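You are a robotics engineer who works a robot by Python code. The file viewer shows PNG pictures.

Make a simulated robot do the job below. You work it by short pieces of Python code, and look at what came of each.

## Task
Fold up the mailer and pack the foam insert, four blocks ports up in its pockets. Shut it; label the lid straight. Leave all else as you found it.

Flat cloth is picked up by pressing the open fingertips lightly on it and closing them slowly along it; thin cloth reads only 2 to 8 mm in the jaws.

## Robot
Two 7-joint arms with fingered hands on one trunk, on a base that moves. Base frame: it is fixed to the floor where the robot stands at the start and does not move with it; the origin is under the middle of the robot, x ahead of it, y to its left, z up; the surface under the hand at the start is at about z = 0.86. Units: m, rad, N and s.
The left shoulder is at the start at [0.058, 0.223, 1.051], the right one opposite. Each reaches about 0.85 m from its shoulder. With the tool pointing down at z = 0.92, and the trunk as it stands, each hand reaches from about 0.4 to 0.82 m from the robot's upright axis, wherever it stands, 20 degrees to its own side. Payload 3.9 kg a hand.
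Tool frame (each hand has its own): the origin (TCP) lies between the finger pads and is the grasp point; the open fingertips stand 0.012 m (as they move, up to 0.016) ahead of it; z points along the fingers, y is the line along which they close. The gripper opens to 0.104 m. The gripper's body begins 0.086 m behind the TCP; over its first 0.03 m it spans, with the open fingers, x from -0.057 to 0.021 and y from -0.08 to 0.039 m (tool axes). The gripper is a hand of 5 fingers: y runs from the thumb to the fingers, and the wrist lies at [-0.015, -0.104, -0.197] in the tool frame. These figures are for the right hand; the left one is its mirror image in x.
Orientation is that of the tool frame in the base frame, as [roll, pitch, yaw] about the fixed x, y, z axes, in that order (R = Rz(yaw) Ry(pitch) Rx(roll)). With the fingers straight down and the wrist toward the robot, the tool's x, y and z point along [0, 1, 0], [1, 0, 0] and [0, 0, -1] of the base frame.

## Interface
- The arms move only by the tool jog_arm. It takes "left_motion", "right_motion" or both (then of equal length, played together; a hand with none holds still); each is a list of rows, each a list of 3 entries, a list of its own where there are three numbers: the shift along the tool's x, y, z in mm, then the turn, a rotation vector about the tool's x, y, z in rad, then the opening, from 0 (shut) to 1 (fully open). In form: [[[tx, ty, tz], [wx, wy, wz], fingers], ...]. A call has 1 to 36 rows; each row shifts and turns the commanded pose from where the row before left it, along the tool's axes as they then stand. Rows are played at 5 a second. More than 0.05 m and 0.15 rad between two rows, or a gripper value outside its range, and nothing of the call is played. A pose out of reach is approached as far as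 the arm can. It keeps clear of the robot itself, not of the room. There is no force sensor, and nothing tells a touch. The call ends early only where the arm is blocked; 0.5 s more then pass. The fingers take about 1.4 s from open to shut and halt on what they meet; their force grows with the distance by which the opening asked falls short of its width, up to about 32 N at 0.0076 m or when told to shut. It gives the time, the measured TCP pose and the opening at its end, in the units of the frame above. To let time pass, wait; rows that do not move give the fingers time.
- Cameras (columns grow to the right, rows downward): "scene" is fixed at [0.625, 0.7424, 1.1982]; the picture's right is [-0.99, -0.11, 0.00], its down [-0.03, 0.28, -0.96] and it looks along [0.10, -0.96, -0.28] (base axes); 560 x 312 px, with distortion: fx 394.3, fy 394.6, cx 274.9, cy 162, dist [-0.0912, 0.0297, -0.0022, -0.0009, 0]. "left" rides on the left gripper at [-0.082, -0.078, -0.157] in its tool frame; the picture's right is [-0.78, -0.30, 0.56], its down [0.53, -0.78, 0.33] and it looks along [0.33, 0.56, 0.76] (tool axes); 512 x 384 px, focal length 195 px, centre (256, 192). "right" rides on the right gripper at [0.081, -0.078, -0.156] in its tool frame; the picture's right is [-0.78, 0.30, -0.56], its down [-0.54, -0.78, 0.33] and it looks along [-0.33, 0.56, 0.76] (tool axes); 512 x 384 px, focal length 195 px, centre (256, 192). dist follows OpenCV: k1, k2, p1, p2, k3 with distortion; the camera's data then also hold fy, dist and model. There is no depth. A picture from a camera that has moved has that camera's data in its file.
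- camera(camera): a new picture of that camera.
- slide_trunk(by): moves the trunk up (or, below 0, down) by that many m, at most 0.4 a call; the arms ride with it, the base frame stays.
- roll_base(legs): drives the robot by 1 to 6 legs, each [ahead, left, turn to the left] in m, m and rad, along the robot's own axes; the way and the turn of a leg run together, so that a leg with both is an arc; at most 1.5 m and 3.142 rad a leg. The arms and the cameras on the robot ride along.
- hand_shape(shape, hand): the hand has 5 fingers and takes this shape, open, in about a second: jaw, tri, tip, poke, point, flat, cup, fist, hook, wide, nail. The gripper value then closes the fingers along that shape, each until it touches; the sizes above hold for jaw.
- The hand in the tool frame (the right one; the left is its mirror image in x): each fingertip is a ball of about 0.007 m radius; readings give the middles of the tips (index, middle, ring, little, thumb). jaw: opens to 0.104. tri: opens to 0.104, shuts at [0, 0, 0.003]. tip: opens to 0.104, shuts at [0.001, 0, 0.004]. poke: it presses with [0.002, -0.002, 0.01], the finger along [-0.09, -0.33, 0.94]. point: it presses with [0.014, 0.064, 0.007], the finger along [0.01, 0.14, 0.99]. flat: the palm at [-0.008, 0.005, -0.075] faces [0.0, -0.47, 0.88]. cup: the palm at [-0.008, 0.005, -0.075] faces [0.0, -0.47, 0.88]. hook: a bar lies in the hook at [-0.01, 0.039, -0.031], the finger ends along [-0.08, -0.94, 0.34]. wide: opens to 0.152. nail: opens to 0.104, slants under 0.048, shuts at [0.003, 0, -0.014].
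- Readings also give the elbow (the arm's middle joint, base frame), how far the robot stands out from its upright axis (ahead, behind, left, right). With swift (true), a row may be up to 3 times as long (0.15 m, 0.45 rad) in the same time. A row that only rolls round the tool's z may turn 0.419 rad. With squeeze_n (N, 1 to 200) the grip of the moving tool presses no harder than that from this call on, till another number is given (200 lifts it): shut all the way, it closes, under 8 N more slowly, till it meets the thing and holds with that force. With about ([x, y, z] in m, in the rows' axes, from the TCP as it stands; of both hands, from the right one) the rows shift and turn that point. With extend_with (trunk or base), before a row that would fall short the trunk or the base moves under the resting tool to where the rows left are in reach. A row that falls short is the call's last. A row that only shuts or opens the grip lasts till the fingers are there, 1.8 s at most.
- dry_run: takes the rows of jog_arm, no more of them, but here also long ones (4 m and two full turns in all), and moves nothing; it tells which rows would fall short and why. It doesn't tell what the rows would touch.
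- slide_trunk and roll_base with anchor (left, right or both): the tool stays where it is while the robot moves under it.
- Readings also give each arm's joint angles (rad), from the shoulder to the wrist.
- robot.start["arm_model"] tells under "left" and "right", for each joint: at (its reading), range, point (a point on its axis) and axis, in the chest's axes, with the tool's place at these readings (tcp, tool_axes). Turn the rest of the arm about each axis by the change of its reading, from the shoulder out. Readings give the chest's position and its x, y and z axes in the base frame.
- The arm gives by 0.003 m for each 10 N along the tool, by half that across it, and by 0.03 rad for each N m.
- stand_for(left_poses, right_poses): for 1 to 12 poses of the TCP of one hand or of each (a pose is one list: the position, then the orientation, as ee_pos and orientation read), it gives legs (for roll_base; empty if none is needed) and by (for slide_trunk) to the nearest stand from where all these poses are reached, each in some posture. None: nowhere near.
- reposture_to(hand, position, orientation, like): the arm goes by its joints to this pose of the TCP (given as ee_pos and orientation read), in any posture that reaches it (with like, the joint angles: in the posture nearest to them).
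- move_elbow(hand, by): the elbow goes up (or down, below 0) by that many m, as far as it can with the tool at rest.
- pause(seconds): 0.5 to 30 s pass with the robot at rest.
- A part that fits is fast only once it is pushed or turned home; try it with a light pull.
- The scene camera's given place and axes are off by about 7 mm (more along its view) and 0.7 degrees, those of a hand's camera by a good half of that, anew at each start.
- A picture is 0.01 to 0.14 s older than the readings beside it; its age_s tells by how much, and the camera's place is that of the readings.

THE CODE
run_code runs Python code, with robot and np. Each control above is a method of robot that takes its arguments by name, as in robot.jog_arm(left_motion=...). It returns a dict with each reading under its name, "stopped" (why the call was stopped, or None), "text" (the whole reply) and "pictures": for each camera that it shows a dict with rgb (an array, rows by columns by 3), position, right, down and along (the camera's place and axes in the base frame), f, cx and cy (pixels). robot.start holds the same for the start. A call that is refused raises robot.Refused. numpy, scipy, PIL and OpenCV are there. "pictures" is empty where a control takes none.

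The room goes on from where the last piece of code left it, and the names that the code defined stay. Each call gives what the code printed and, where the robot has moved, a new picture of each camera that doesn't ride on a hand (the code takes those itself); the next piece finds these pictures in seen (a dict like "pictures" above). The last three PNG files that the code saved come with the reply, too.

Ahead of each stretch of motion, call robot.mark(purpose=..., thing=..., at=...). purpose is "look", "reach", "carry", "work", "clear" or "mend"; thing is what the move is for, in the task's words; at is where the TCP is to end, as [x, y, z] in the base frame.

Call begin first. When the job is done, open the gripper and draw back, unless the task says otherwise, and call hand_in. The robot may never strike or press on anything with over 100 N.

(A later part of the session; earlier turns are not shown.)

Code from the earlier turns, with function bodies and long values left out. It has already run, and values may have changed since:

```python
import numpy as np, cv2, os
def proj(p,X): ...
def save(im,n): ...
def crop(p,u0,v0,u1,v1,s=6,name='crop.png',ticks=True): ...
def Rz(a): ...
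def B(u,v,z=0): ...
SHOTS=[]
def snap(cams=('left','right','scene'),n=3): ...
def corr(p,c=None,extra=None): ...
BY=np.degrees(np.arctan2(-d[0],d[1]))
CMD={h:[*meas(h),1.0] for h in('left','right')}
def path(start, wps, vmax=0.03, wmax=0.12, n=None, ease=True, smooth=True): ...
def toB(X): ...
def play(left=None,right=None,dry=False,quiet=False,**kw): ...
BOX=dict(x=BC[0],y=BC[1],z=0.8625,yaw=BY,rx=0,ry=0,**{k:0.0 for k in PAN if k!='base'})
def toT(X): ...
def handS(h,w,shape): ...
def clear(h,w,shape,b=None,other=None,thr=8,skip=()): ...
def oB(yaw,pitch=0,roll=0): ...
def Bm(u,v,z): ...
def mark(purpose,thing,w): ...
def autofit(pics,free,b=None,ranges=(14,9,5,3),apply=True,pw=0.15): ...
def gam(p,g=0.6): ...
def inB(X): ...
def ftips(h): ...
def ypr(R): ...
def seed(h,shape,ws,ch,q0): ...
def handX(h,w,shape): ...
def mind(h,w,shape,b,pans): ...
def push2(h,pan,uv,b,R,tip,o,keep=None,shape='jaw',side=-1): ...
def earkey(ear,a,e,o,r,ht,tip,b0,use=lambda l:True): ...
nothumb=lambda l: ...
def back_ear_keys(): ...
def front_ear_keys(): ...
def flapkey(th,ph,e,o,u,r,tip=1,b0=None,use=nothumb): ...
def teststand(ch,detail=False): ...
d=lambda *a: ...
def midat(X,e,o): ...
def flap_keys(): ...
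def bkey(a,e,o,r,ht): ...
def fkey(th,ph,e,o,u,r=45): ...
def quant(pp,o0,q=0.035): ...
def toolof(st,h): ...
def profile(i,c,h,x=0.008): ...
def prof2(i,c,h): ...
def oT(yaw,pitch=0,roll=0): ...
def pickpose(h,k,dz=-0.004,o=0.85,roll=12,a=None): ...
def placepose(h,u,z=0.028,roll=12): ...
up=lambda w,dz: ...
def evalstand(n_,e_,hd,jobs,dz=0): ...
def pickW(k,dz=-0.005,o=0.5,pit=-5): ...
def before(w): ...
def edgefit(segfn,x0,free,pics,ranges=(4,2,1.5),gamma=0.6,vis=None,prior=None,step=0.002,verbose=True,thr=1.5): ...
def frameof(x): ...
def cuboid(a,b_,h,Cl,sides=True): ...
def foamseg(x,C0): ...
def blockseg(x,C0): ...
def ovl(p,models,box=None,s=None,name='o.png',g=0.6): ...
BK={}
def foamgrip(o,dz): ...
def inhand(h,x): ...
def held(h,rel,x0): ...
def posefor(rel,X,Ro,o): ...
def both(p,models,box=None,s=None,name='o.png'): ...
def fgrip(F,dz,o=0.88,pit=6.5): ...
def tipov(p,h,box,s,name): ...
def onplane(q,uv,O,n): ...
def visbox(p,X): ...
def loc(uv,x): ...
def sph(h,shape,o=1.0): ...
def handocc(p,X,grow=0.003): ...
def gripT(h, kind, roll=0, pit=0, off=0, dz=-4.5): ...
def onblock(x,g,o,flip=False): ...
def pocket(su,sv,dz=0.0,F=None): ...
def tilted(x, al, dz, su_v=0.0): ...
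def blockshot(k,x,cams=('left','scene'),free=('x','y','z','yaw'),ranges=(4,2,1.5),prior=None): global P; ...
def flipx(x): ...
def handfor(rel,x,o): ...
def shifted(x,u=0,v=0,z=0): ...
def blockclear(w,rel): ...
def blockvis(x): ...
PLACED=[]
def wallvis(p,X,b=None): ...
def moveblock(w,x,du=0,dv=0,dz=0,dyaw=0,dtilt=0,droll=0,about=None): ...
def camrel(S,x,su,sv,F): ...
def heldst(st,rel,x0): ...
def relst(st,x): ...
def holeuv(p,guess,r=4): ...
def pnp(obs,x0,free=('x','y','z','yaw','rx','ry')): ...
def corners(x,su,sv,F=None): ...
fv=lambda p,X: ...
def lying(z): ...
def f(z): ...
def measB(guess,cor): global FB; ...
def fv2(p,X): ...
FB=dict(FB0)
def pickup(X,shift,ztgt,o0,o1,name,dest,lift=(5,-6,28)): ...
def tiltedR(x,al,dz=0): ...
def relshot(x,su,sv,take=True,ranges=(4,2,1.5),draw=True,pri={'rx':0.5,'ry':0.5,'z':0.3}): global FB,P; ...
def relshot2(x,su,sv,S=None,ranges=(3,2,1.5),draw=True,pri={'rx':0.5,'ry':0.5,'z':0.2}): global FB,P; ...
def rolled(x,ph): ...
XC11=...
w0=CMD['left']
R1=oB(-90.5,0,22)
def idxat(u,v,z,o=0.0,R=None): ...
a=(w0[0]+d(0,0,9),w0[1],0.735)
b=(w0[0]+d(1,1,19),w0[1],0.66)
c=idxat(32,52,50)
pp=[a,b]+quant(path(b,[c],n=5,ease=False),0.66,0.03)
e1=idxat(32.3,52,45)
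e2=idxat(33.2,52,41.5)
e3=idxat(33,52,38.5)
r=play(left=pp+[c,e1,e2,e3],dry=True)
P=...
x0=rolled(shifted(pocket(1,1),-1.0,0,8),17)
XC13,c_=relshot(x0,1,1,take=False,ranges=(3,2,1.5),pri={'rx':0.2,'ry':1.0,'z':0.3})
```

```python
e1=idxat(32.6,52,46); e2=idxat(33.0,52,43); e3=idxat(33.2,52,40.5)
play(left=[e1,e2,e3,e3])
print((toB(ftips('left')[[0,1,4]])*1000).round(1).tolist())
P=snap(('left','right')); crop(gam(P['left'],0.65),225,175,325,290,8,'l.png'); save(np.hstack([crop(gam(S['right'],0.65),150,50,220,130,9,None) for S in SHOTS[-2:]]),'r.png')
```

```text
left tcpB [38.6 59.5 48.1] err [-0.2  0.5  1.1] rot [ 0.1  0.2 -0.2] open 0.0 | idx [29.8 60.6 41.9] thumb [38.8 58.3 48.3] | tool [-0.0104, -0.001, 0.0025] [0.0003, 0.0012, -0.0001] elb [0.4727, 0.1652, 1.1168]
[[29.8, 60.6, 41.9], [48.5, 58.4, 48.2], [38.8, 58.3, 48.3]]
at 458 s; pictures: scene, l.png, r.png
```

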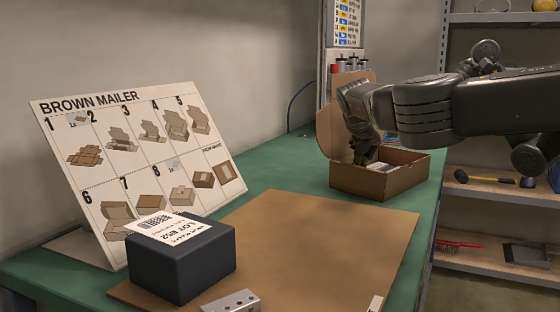

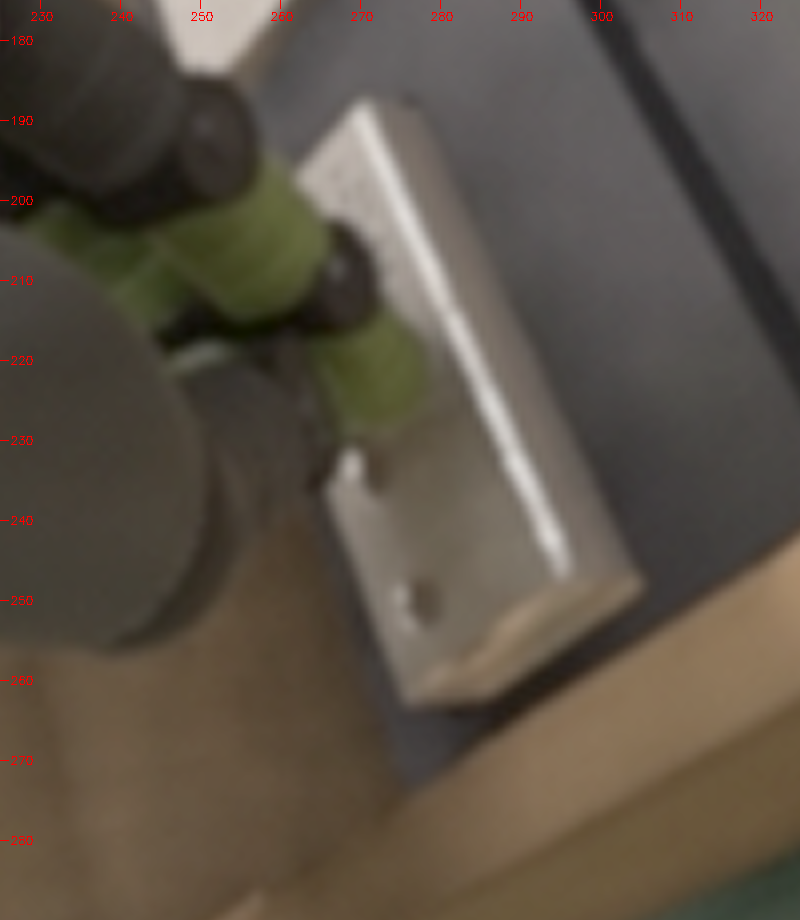

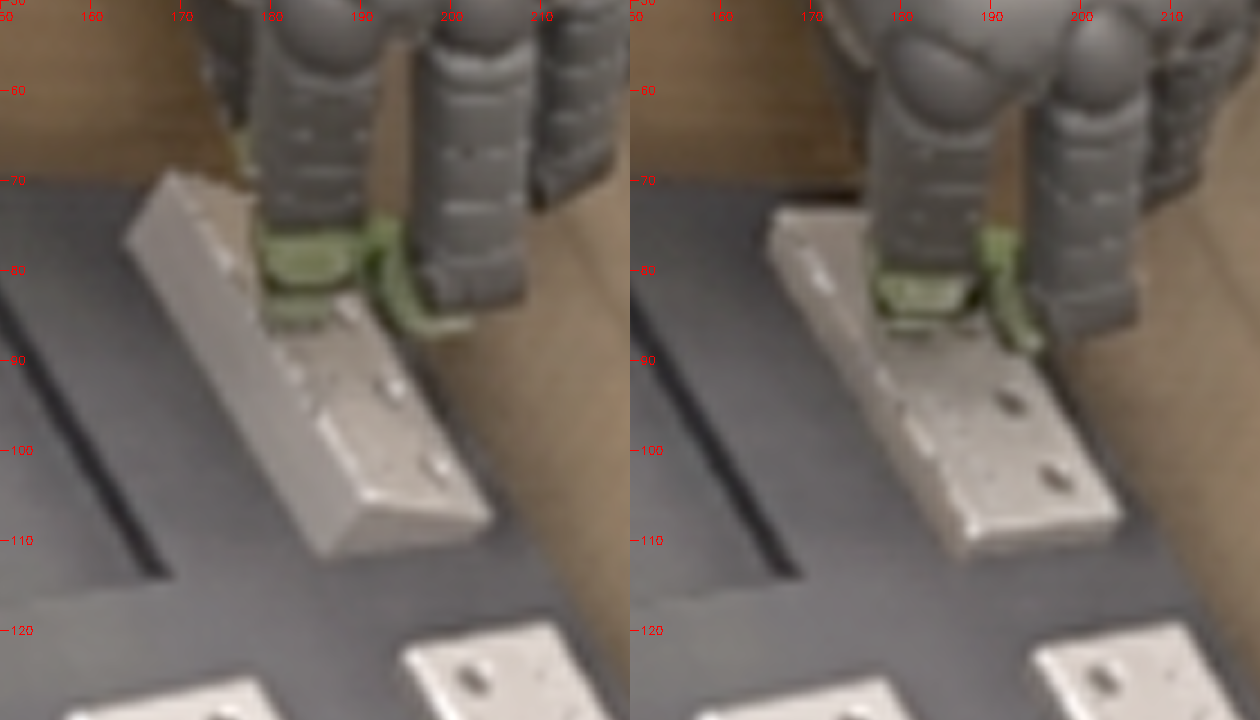

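```python
e4=idxat(32.6,52,37.5); e5=idxat(32.2,52,34.0)
play(left=[e4,e5,e5])
print((toB(ftips('left')[[0,1,4]])*1000).round(1).tolist())
FB['full']={(1,-1),(-1,-1),(1,1)}
XC14,c_=relshot(pocket(1,1,-0.002),1,1,ranges=(3,2,1.5),pri={'rx':0.2,'ry':0.5,'z':0.3})
save(np.hstack([crop(gam(S['right'],0.65),150,50,220,130,9,None) for S in SHOTS[-2:]]),'c.png')
```

```text
left tcpB [37.5 58.7 44.8] err [-0.2 -0.2  4.3] rot [-0.1  0.1 -0.1] open 0.0 | idx [30.7 59.9 40.4] thumb [37.7 57.5 45. ] | tool [-0.0079, -0.0011, 0.0015] [0.0003, 0.0012, -0.0001] elb [0.4715, 0.1651, 1.1132]
[[30.7, 59.9, 40.4], [46.7, 57.2, 46.5], [37.7, 57.5, 45.0]]
{'x': 524.7, 'y': -255.1, 'z': 892.1, 'yaw': 51.9, 'rx': -0.5, 'ry': -1.1} n [110, 99] med 0.23
{'x': 467.3, 'y': -271.9, 'yaw': -39.3} n [335, 313] med 0.41
bottom corners in pocket (u,v,z) [[-16.8, 35.5, -9.2], [17.2, 36.2, -8.9], [-15.3, -35.9, -10.5], [18.7, -35.2, -10.2]] centre [ 1.   0.1 -9.7] dyaw 1.1 | foam in box [ 7.9  4.2 21.3] -0.0
  left alone [ 0.8 -0.1 -9.7] 1.4
  right alone [ 0.7  0.1 -9.7] 1.8
at 459 s; pictures: scene, l.png, r.png, c.png
```

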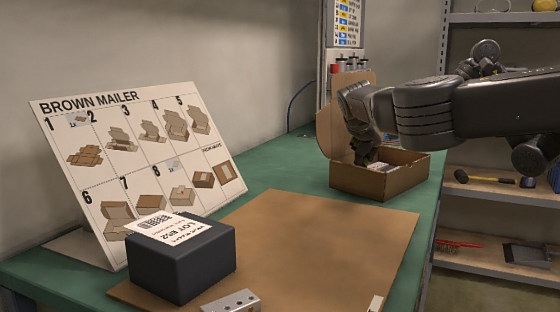

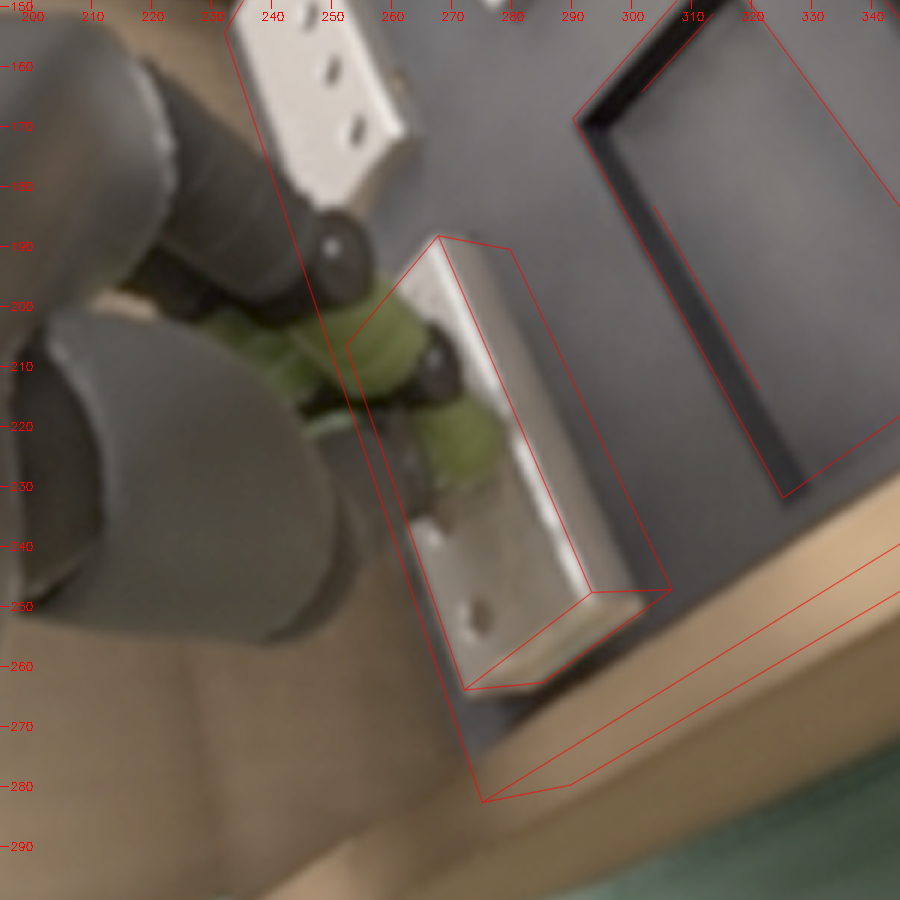

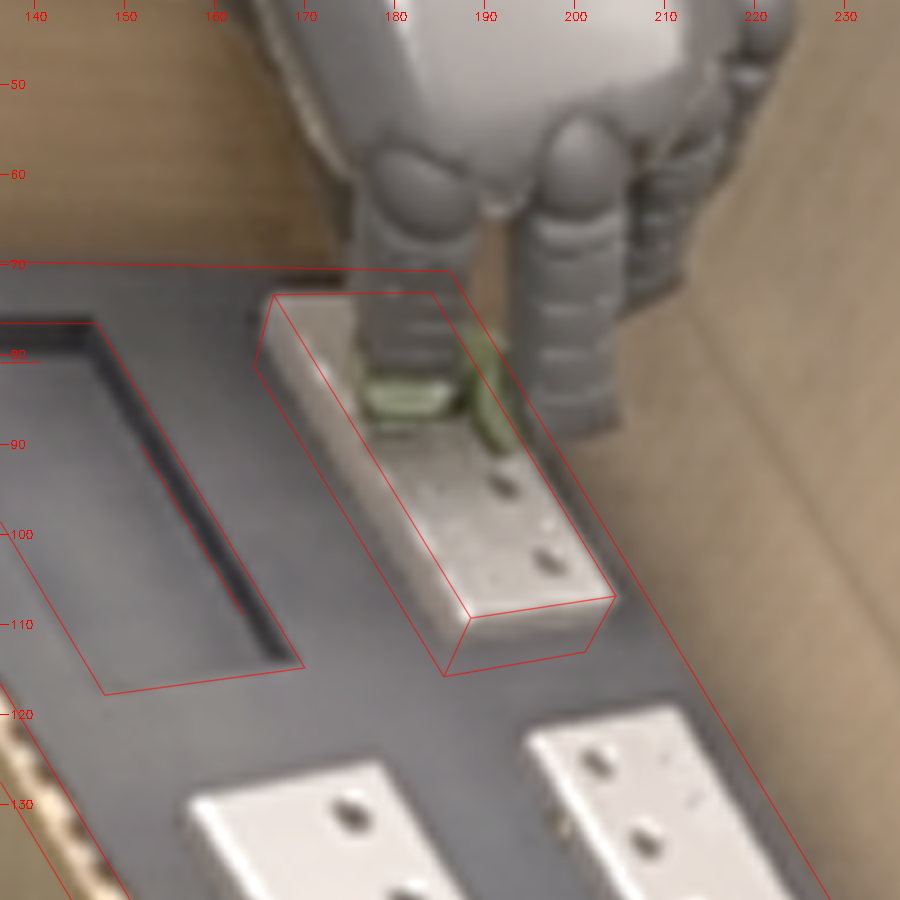

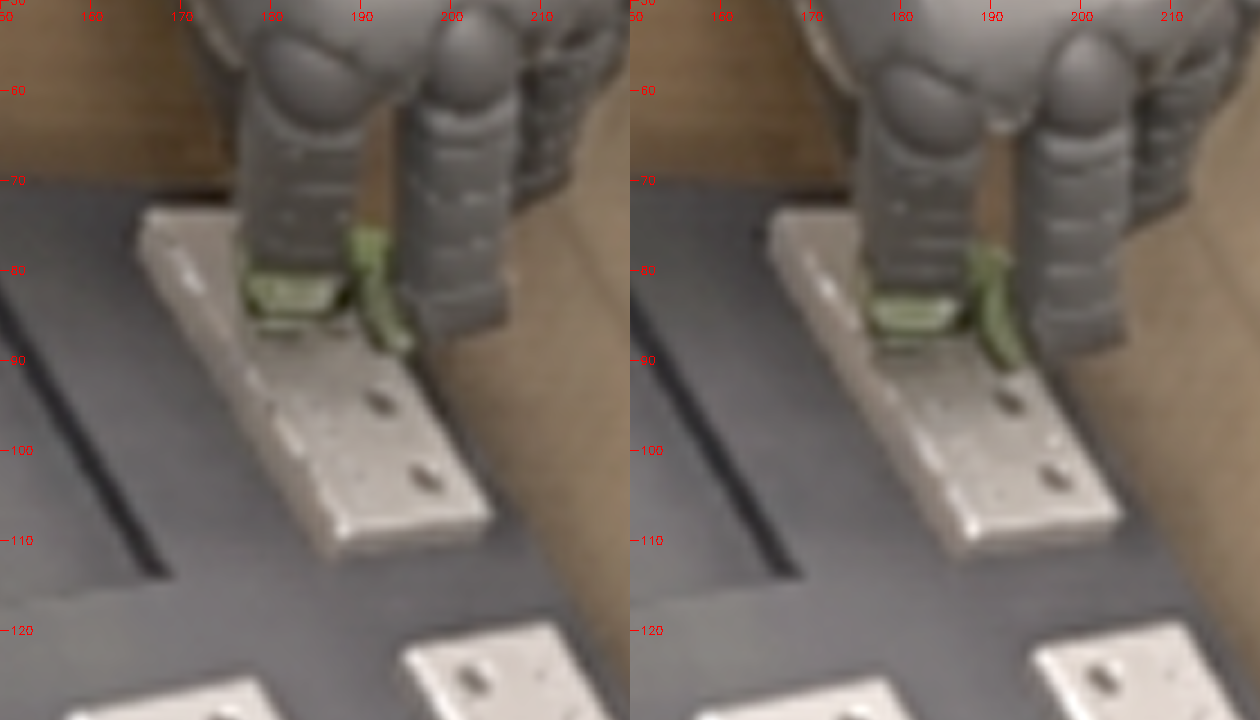

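```python
XC14.update(rx=0.,ry=0.); PLACED.append(XC14)
w0=CMD['left']; mark('work','foam insert',w0[0]+d(0,-6,0))
play(left=[(w0[0]+d(-0.2,-2,0.6),w0[1],0.0),(w0[0]+d(-0.5,-4.5,0.8),w0[1],0.0),(w0[0]+d(-0.7,-6.5,0.8),w0[1],0.0)])
def foambox(S=None):
    global P,FB
    if S is None: P=snap(('left','right'),n=3); S=P
    b_=autofit([S['right'],S['left']],['x','y','yaw'],ranges=(4,3,2))
    out=[]
    for X in PLACED[:2]:
        out.append(edgefit(lambda x,C:blockseg(dict(x,sides=False),C),dict(X,rx=0.,ry=0.),['x','y','yaw'],[S['right']],ranges=(4,2,1.5),gamma=1,prior={'yaw':1}))
    sh=np.mean([frameof(a)[1]-frameof(b)[1] for a,b in zip(out,PLACED)],0); print('blocks moved (box mm)',(sh@Rz(BY)*1000).round(1),'blocks in box',[inB(frameof(a)[1]).round(1).tolist() for a in out])
    return out
out=foambox()
save(np.hstack([crop(gam(S['right'],0.65),90,40,270,210,3.6,None) for S in SHOTS[-2:]]),'c.png')
```

```text
left tcpB [36.8 53.  43.6] err [-0.3  0.5  2.3] rot [ 0.   0.2 -0.2] open 0.0 | idx [30.  54.2 39.3] thumb [36.9 50.5 43.2] | tool [-0.0079, -0.0011, 0.0015] [0.0, 0.0025, 0.0004] elb [0.4711, 0.1633, 1.1137]
{'x': 0.4584, 'y': -0.2711, 'yaw': -38.8} n 279 med 0.49 centre n,e [ 0.5225 -0.1034]
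{'x': 459.8, 'y': -329.6, 'yaw': 50.6} n [94] med 0.2
{'x': 409.3, 'y': -289.0, 'yaw': 52.0} n [96] med 0.08
blocks moved (box mm) [-0.9 -0.2  0. ] blocks in box [[37.7, -44.7, 30.3], [-27.1, -44.8, 30.3]]
at 461 s; pictures: scene, c.png
```

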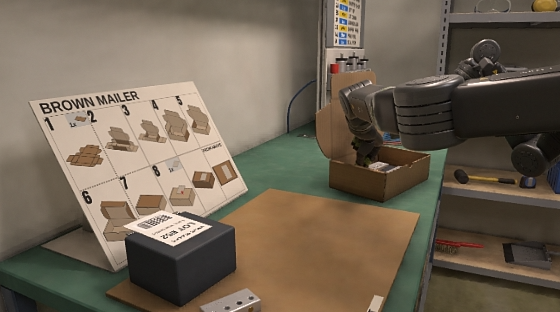

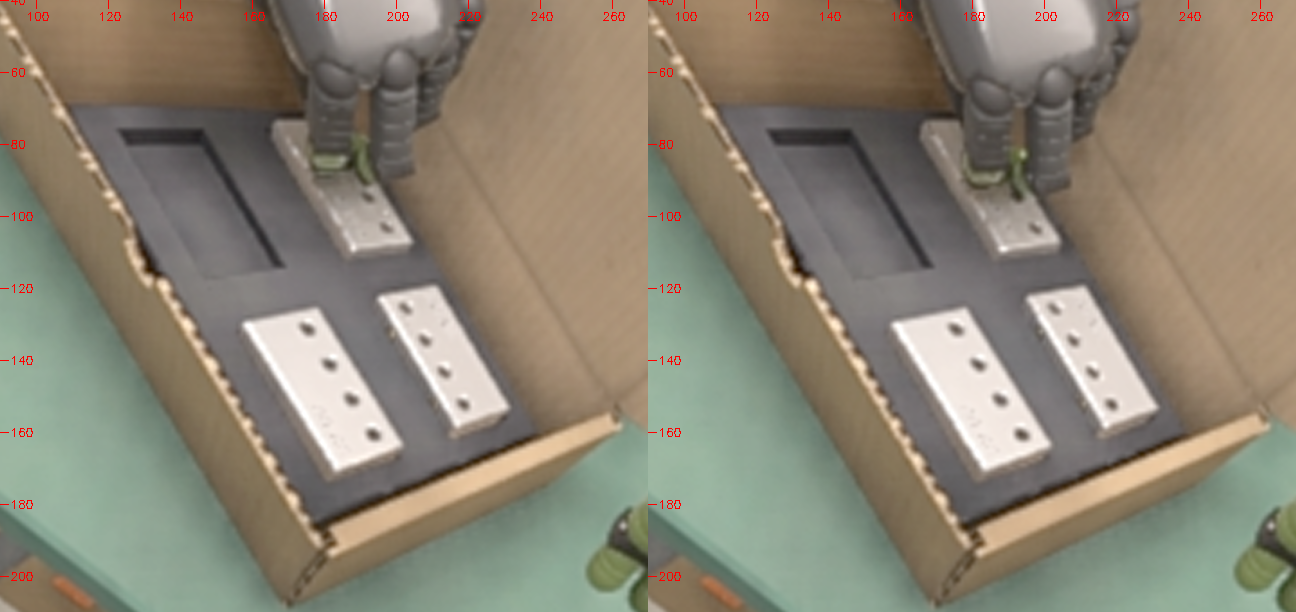

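```python
autofit([SHOTS[-1]['right']],['x','y','yaw'],ranges=(2,))
GD=gripT('left','L',0,0.8,0,-5.0)
gD=onblock(BK['D'],GD,0.82); hD=up(gD,0.024)
w0=CMD['left']
m0=(w0[0]+d(-8,3,58),oB(-86,0,18),0.1); m1=(B(-0.045,0.19,0.128),oB(-40,1,10),0.45); m2=(hD[0]+d(-12,-70,62),oB(66,1,0),0.82)
pp=quant(path(w0,[m0,m1,m2,hD],vmax=0.044,wmax=0.135),w0[2],0.03)
def standclear(w,shape='tri',h='left'):
    X,r,lab=handS(h,w,shape); t=toT(X); face=0.645+(t[:,1]-0.43)*0.162
    dd=np.sqrt(np.maximum(face-t[:,0],0)**2+np.maximum(X[:,2]-0.945,0)**2+np.maximum(0.40-t[:,1],0)**2)-r; i=dd.argmin(); return round(float(dd[i]*1000)),lab[i]
print(min(mind('left',w,'tri',BOX,['sideL','stripL','inL','front','wingL','lid'])[:2] for w in pp[1:]),min(standclear(w) for w in pp+[gD]))
r=play(left=pp+[gD],dry=True)
if 'every row is in reach' in r['text']:
    mark('reach','block D',gD)
    play(left=pp)
    XD=blockshot('D',BK['D'])
    ovl(P['left'],[(blockseg,XD)],name='l.png',box=(130,60,400,320)); ovl(P['scene'],[(blockseg,XD)],name='s.png',box=(150,192,310,312));
```

```text
{'x': 0.458, 'y': -0.2709, 'yaw': -39.0} n 121 med 0.4 centre n,e [ 0.5219 -0.1034]
(np.float64(12.42261418984954), 'lid:lit') (31, 'idxP')
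30 rows: ['every row is in reach']
left tcpB [-146.7  619.4   46.5] err [-0.6  0.   1.2] rot [-0.   0.3 -0.2] open 0.0858 | idx [-130.3  666.8   42.5] thumb [-155.4  569.6   42.8] | tool [-0.0092, 0.0492, 0.0045] [0.0011, -0.0506, 0.0032] elb [0.4604, 0.4745, 1.1706]
{'x': 734.7, 'y': 302.5, 'z': 884.4, 'yaw': 42.6} n [137, 59] med 0.17
tips in block [[48.6, -8.0, 20.6], [49.9, 8.8, 21.0], [-51.2, 2.4, 20.8]]
at 467 s; pictures: scene, l.png, s.png
```

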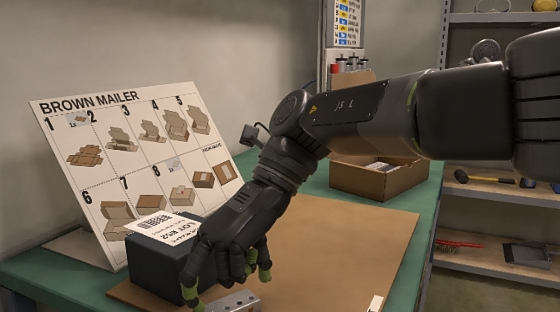

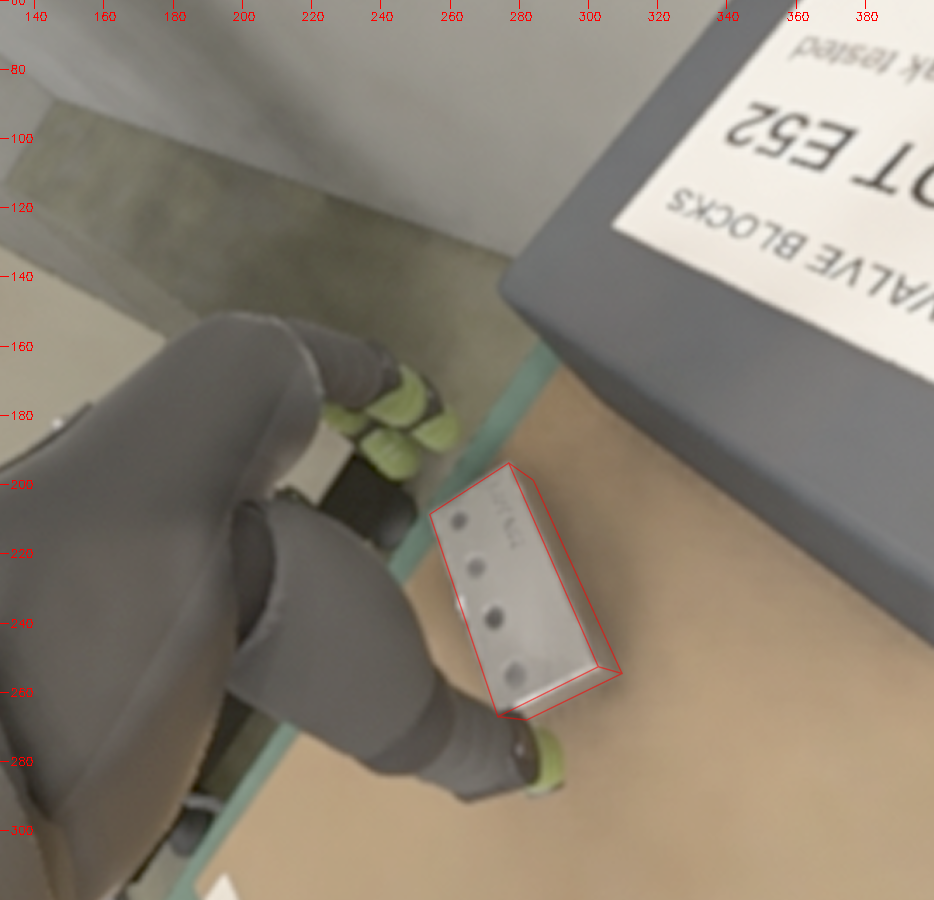

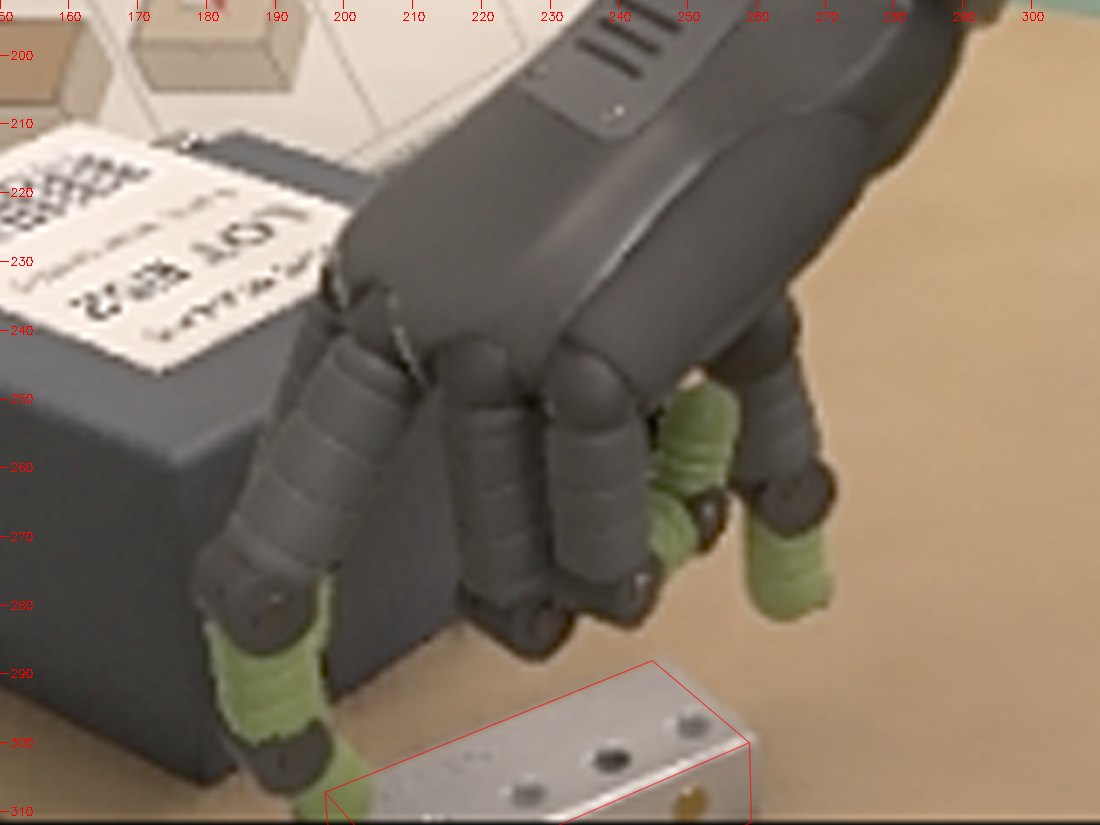

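```python
XD['z']=0.8850
XD2=pickup(XD,(0.6,-0.8,-25.0),-5.3,0.82,0.62,'block D',onblock(pocket(-1,1),GD,0.66,True),lift=(-3,-5,28))
```

```text
down [[48.8, -9.4, -4.2], [50.1, 7.5, -3.7], [-51.0, 1.0, -3.9]]
adjust -1.3
left tcpB [-145.4  619.6   21.4] err [-0.1 -0.2  2.4] rot [-0.   0.3 -0.2] open 0.0664 | idx [-130.1  659.9   17.1] thumb [-150.9  580.    17.8] | tool [-0.0091, 0.042, 0.0047] [-0.0004, -0.0401, 0.0032] elb [0.4583, 0.4699, 1.1592]
{'x': 733.8, 'y': 300.9, 'yaw': 43.0} n [124, 41] med 0.39
tips in block [[43.5, -9.1, -5.4], [44.0, 8.6, -4.5], [-38.5, 0.5, -4.7]]
left tcpB [-149.1  615.8   48.7] err [-0.8  1.   1.7] rot [-0.   0.3 -0.2] open 0.0672 | idx [-134.9  655.4   45.4] thumb [-154.7  576.2   45.1] | tool [-0.0082, 0.0412, 0.0037] [-0.0004, -0.0401, 0.0032] elb [0.4588, 0.4734, 1.17]
expect {'x': 0.7285, 'y': 0.3003, 'z': 0.9123, 'yaw': 43.0481, 'rx': 0.0, 'ry': 0.0}
{'x': 729.5, 'y': 300.3, 'z': 913.2, 'yaw': 42.9, 'rx': 2.9, 'ry': 0.8} n [123, 90] med 0.2
tips in block [[42.0, -7.5, -4.4], [42.4, 9.4, -6.4], [-39.2, 0.8, -6.3]]
at 471 s; pictures: scene, l.png, s.png
```

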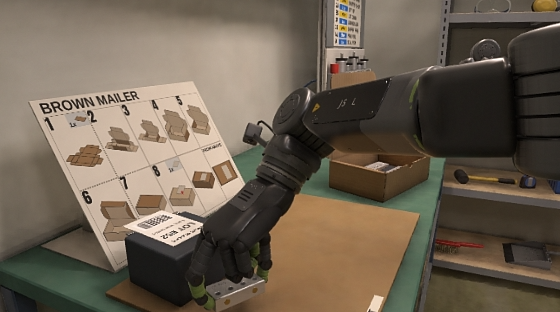

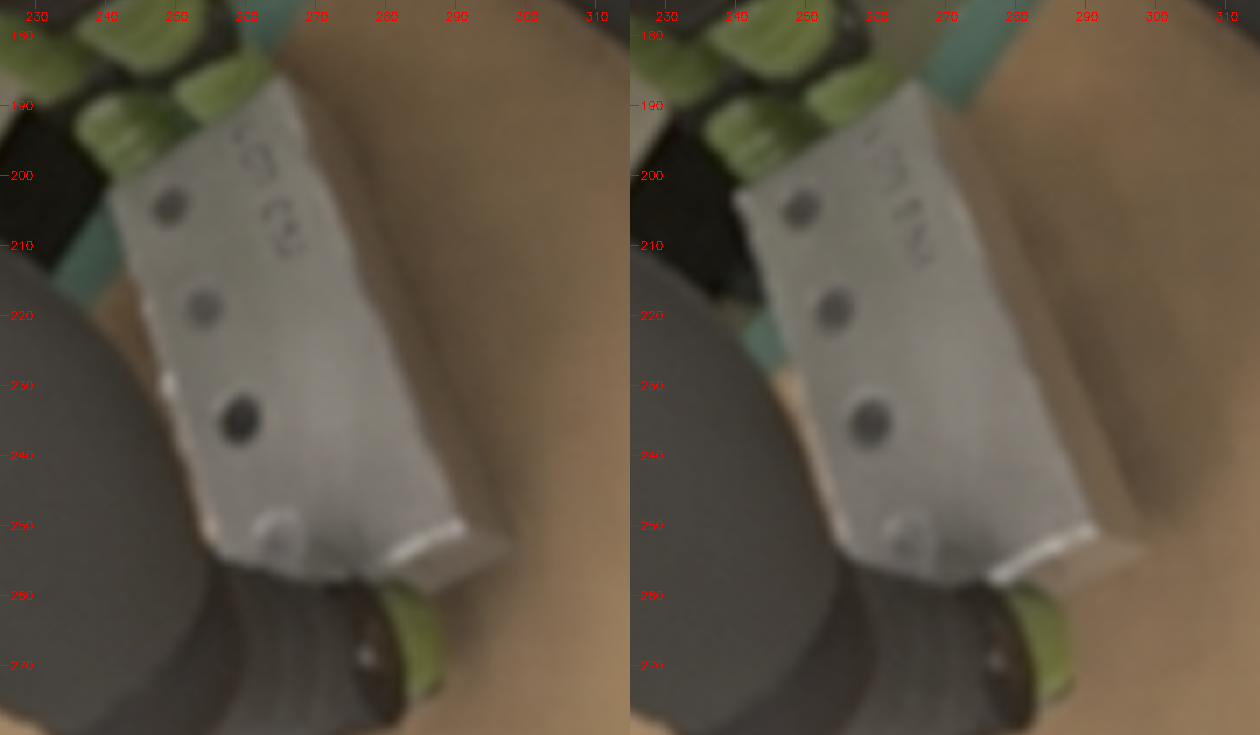

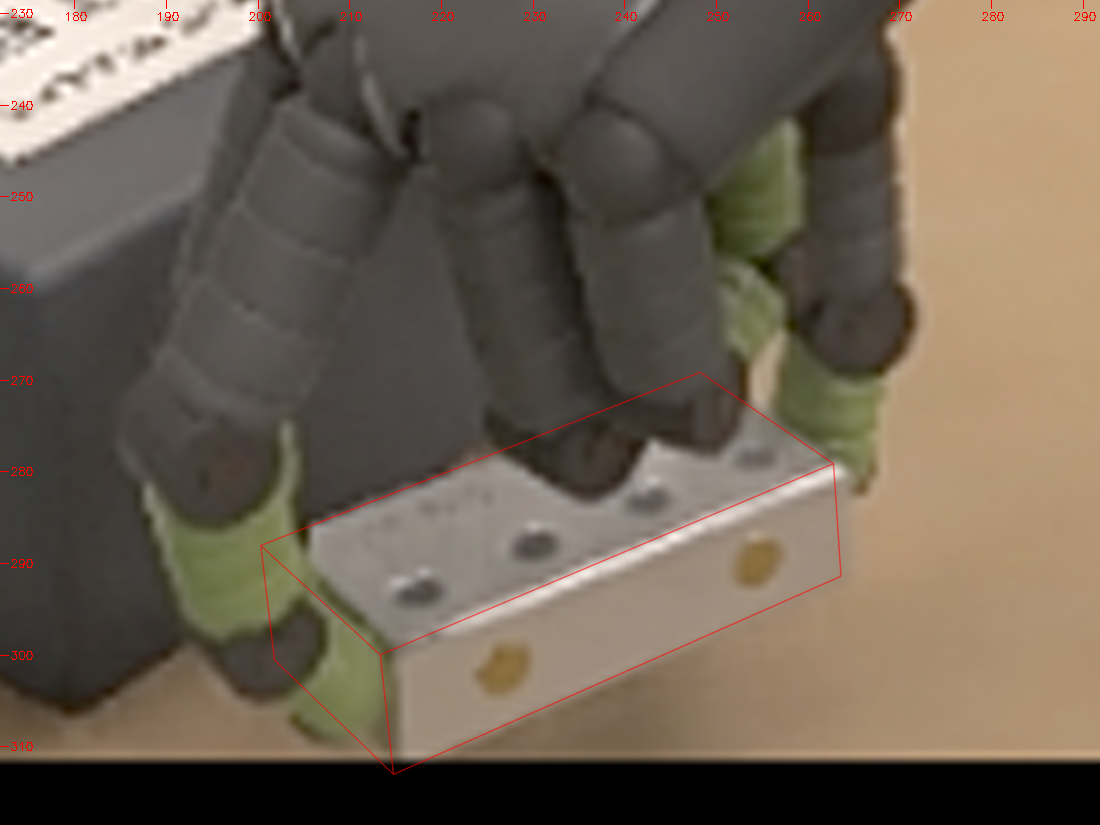

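```python
xd=dict(XD2); xd.update(rx=0.3,ry=0.2,z=0.9127); xd=flipx(xd); relD=inhand('left',xd)
FB.update(x=0.4670,y=-0.2713,yaw=-39.3)
def cornerpose(su,sv,cu,cv,cz,tilt,roll,dyaw=0,F=None):
    F=F or FB; R,t=frameof(F); E=t+R@np.array([su*F['pu']+cu/1000,sv*F['pv']+cv/1000,cz/1000])
    x=dict(a=0.0357,b=0.017,h=0.018,yaw=F['yaw']+90+dyaw,ry=-tilt,rx=-roll,x=0,y=0,z=0); c=E-frameof(x)[0]@[-0.0357,0.017,-0.018]
    x.update(x=c[0],y=c[1],z=c[2]); return x
xh=cornerpose(-1,1,-15.8,-35.0,2.5,5,5,0.5); print(corners(xh,-1,1).round(1).tolist())
o=CMD['left'][2]; w0=CMD['left']; hov=handfor(relD,xh,o); print(ypr(hov[1]))
m1=(B(-0.150,0.50,0.075),oB(45,0,0),o); m2=(B(-0.085,0.26,0.108),oB(-32,-2,3),o); m2b=(B(-0.04,0.11,0.118),oB(-78,-4,5),o); m3=(hov[0]+d(0,-2,52),hov[1],o)
pp=path(w0,[m1,m2,m2b,m3,hov],vmax=0.042,wmax=0.14)
fine=path(w0,[m1,m2,m2b,m3,hov],n=110)
print('n min',min(toT(w[0])[0] for w in fine).round(3),'stand',min(standclear(w) for w in fine),'block',min(blockclear(w,relD) for w in fine),'hand',[min(mind('left',(w[0],w[1],0.68),'tri',BOX,[k])[:2] for w in fine) for k in ['lid','wingL','front','inL','stripL']])
r=play(left=pp,dry=True)
```

```text
[[-16.4, 36.1, 8.7], [17.5, 36.2, 11.7], [-15.8, -35.0, 2.5], [18.1, -35.0, 5.5]]
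[-90.67135965  -4.24459265   4.81860814]
n min 0.516 stand (37, 'idxP') block (19.0, 'inL') hand [(np.float64(56.815472244127605), 'lid:lit'), (np.float64(68.00107111451432), 'wingL:wrist'), (np.float64(31.844127422053212), 'front:idxP'), (np.float64(4.422038463581357), 'inL:th'), (np.float64(5.734612906386939), 'stripL:th')]
28 rows: ['every row is in reach']
at 471 s; pictures: scene
```

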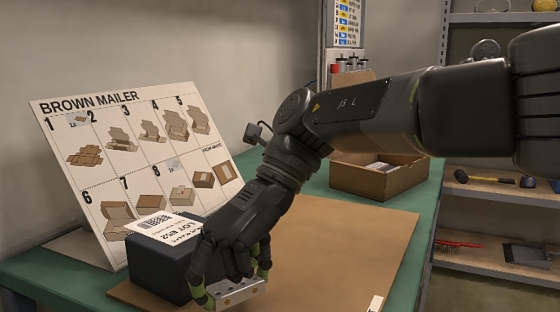

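```python
play(left=pp)
XD3,c=relshot(held('left',relD,xd),-1,1,pri={'rx':0.8,'ry':0.8,'z':0.3})
crop(gam(P['left'],0.65),225,165,320,280,8,'c.png');
```

```text
left tcpB [-25.6  54.1  46.7] err [-0.8  0.6  1.9] rot [0.3 0.3 0.2] open 0.0671 | idx [-34.1  13.6  39.6] thumb [-25.3  95.6  46.6] | tool [-0.0087, 0.041, 0.0034] [-0.0001, -0.0413, 0.0032] elb [0.4721, 0.1552, 1.1307]
{'x': 468.7, 'y': -212.2, 'z': 910.5, 'yaw': 51.1, 'rx': -4.8, 'ry': -5.6} n [132, 97] med 0.12
{'x': 464.1, 'y': -274.7, 'yaw': -39.0} n [261, 165] med 0.22
bottom corners in pocket (u,v,z) [[-18.4, 39.2, 11.0], [15.5, 39.0, 13.8], [-18.2, -31.8, 4.0], [15.7, -32.0, 6.8]] centre [-1.4  3.6  8.9] dyaw 0.1 | foam in box [ 7.2  0.9 21.3] -0.1
  left alone [-1.4  0.3  8.9] -0.0
  right alone [-1.5  3.6  8.9] 0.5
at 478 s; pictures: scene, l.png, r.png, c.png
```

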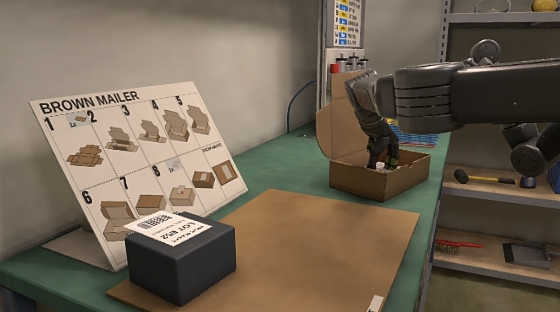

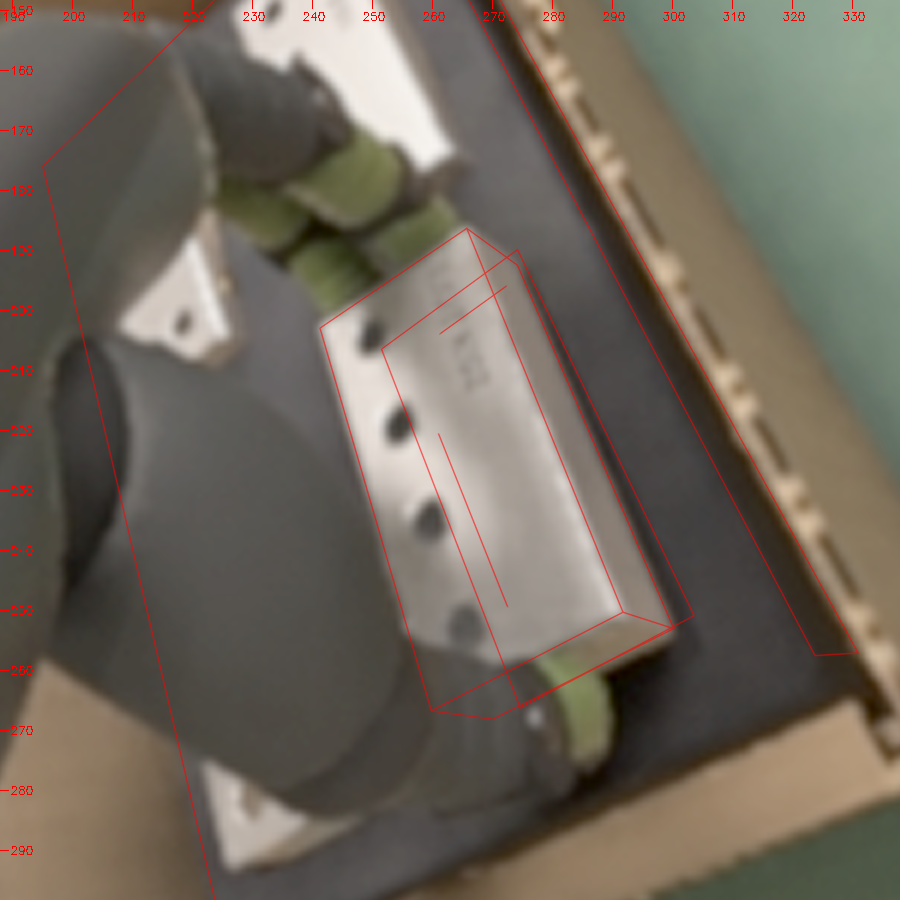

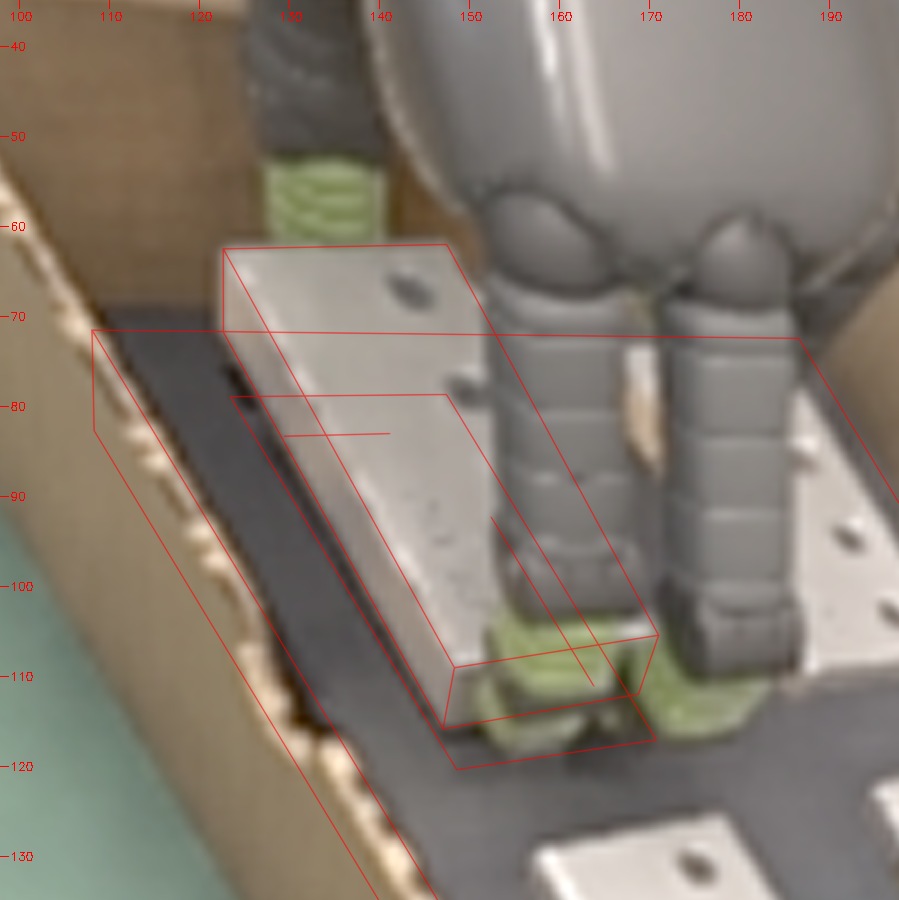

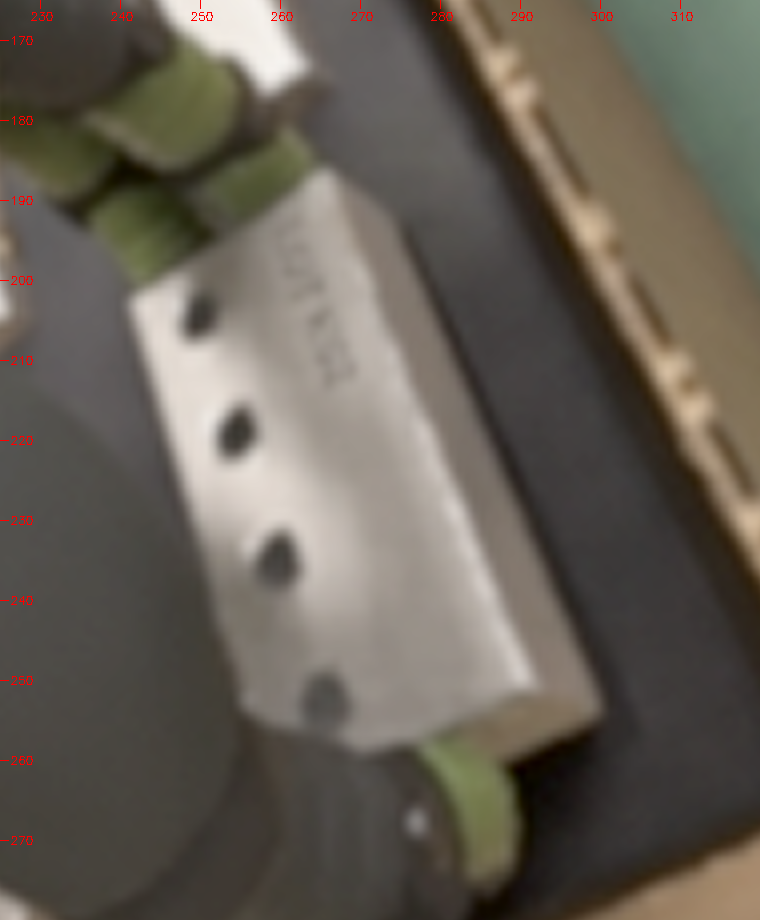

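```python
FB.update(x=0.4670,y=-0.2713,yaw=-39.3); FBref=dict(FB)
def topfit(X,pics): return edgefit(lambda x,C:blockseg(dict(x,sides=False),C),dict(X,rx=0.,ry=0.),['x','y','yaw'],pics,ranges=(4,2,1.5),gamma=1,prior={'yaw':1},verbose=False)
REF=[topfit(X,[SHOTS[-4]['right']] if 'right' in SHOTS[-4] else [P['right']]) for X in PLACED[:2]]
def foamnow(S):
    cur=[topfit(X,[S['right']]) for X in REF]; a0,b0=[frameof(x)[1] for x in REF]; a1,b1=[frameof(x)[1] for x in cur]
    dy=np.degrees(np.arctan2(*(a1-b1)[1::-1])-np.arctan2(*(a0-b0)[1::-1])); t=(a1+b1)/2+Rz(dy)@(frameof(FBref)[1]-(a0+b0)/2)
    F=dict(FBref); F.update(x=t[0],y=t[1],yaw=FBref['yaw']+dy); return F
def relshot3(x,su,sv,take=True,pri={'rx':0.8,'ry':0.8,'z':0.3}):
    global P,FB
    if take: P=snap(('left','right'),n=4)
    pics=[P['left'],P['right']]
    x=edgefit(blockseg,x,['x','y','z','yaw','rx','ry'],pics,ranges=(3,2,1.5),gamma=1,vis=wallvis,prior=pri)
    FB=foamnow(P); c=corners(x,su,sv); print('corners',c.round(1).tolist(),'dyaw',round((x['yaw']-FB['yaw'])%180-90,1),'| foam in box',inB(frameof(FB)[1]).round(1),round(FB['yaw']-BY,1))
    for p,nm in zip(pics,('l.png','r.png')):
        uv=proj(corr(p),frameof(x)[1])[0]; m=62 if nm=='l.png' else 48
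        ovl(p,[(blockseg,x),(foamseg,FB)],name=nm,box=(uv[0]-m,uv[1]-m,uv[0]+m,uv[1]+m))
    return x,c
FB=foamnow(P); print(corners(XD3,-1,1).round(1).tolist())
w0=CMD['left']; relD=inhand('left',XD3)
play(left=[(w0[0]+d(2.7,1.0,-1.0),w0[1],w0[2]),(w0[0]+d(2.8,1.0,-4.5),w0[1],w0[2]),(w0[0]+d(2.8,1.0,-8.0),w0[1],w0[2])])
XD4,c=relshot3(held('left',relD,XD3),-1,1)
```

```text
[[-18.9, 34.5, 11.0], [15.0, 34.5, 13.8], [-18.4, -36.5, 4.0], [15.5, -36.6, 6.8]]
left tcpB [-22.3  55.8  39.3] err [-0.3  1.3  2.5] rot [0.2 0.3 0.1] open 0.0671 | idx [-30.9  15.2  32.3] thumb [-22.   97.2  39.1] | tool [-0.0087, 0.041, 0.0034] [-0.0001, -0.0413, 0.0032] elb [0.4701, 0.1515, 1.1281]
{'x': 472.6, 'y': -213.1, 'z': 902.0, 'yaw': 50.7, 'rx': -5.3, 'ry': -5.4} n [130, 92] med 0.24
corners [[-15.0, 36.2, 2.1], [18.8, 35.9, 5.2], [-15.0, -34.9, -4.6], [18.9, -35.2, -1.5]] dyaw 0.0 | foam in box [ 7.4  5.4 21.3] -0.4
at 479 s; pictures: scene, l.png, r.png
```

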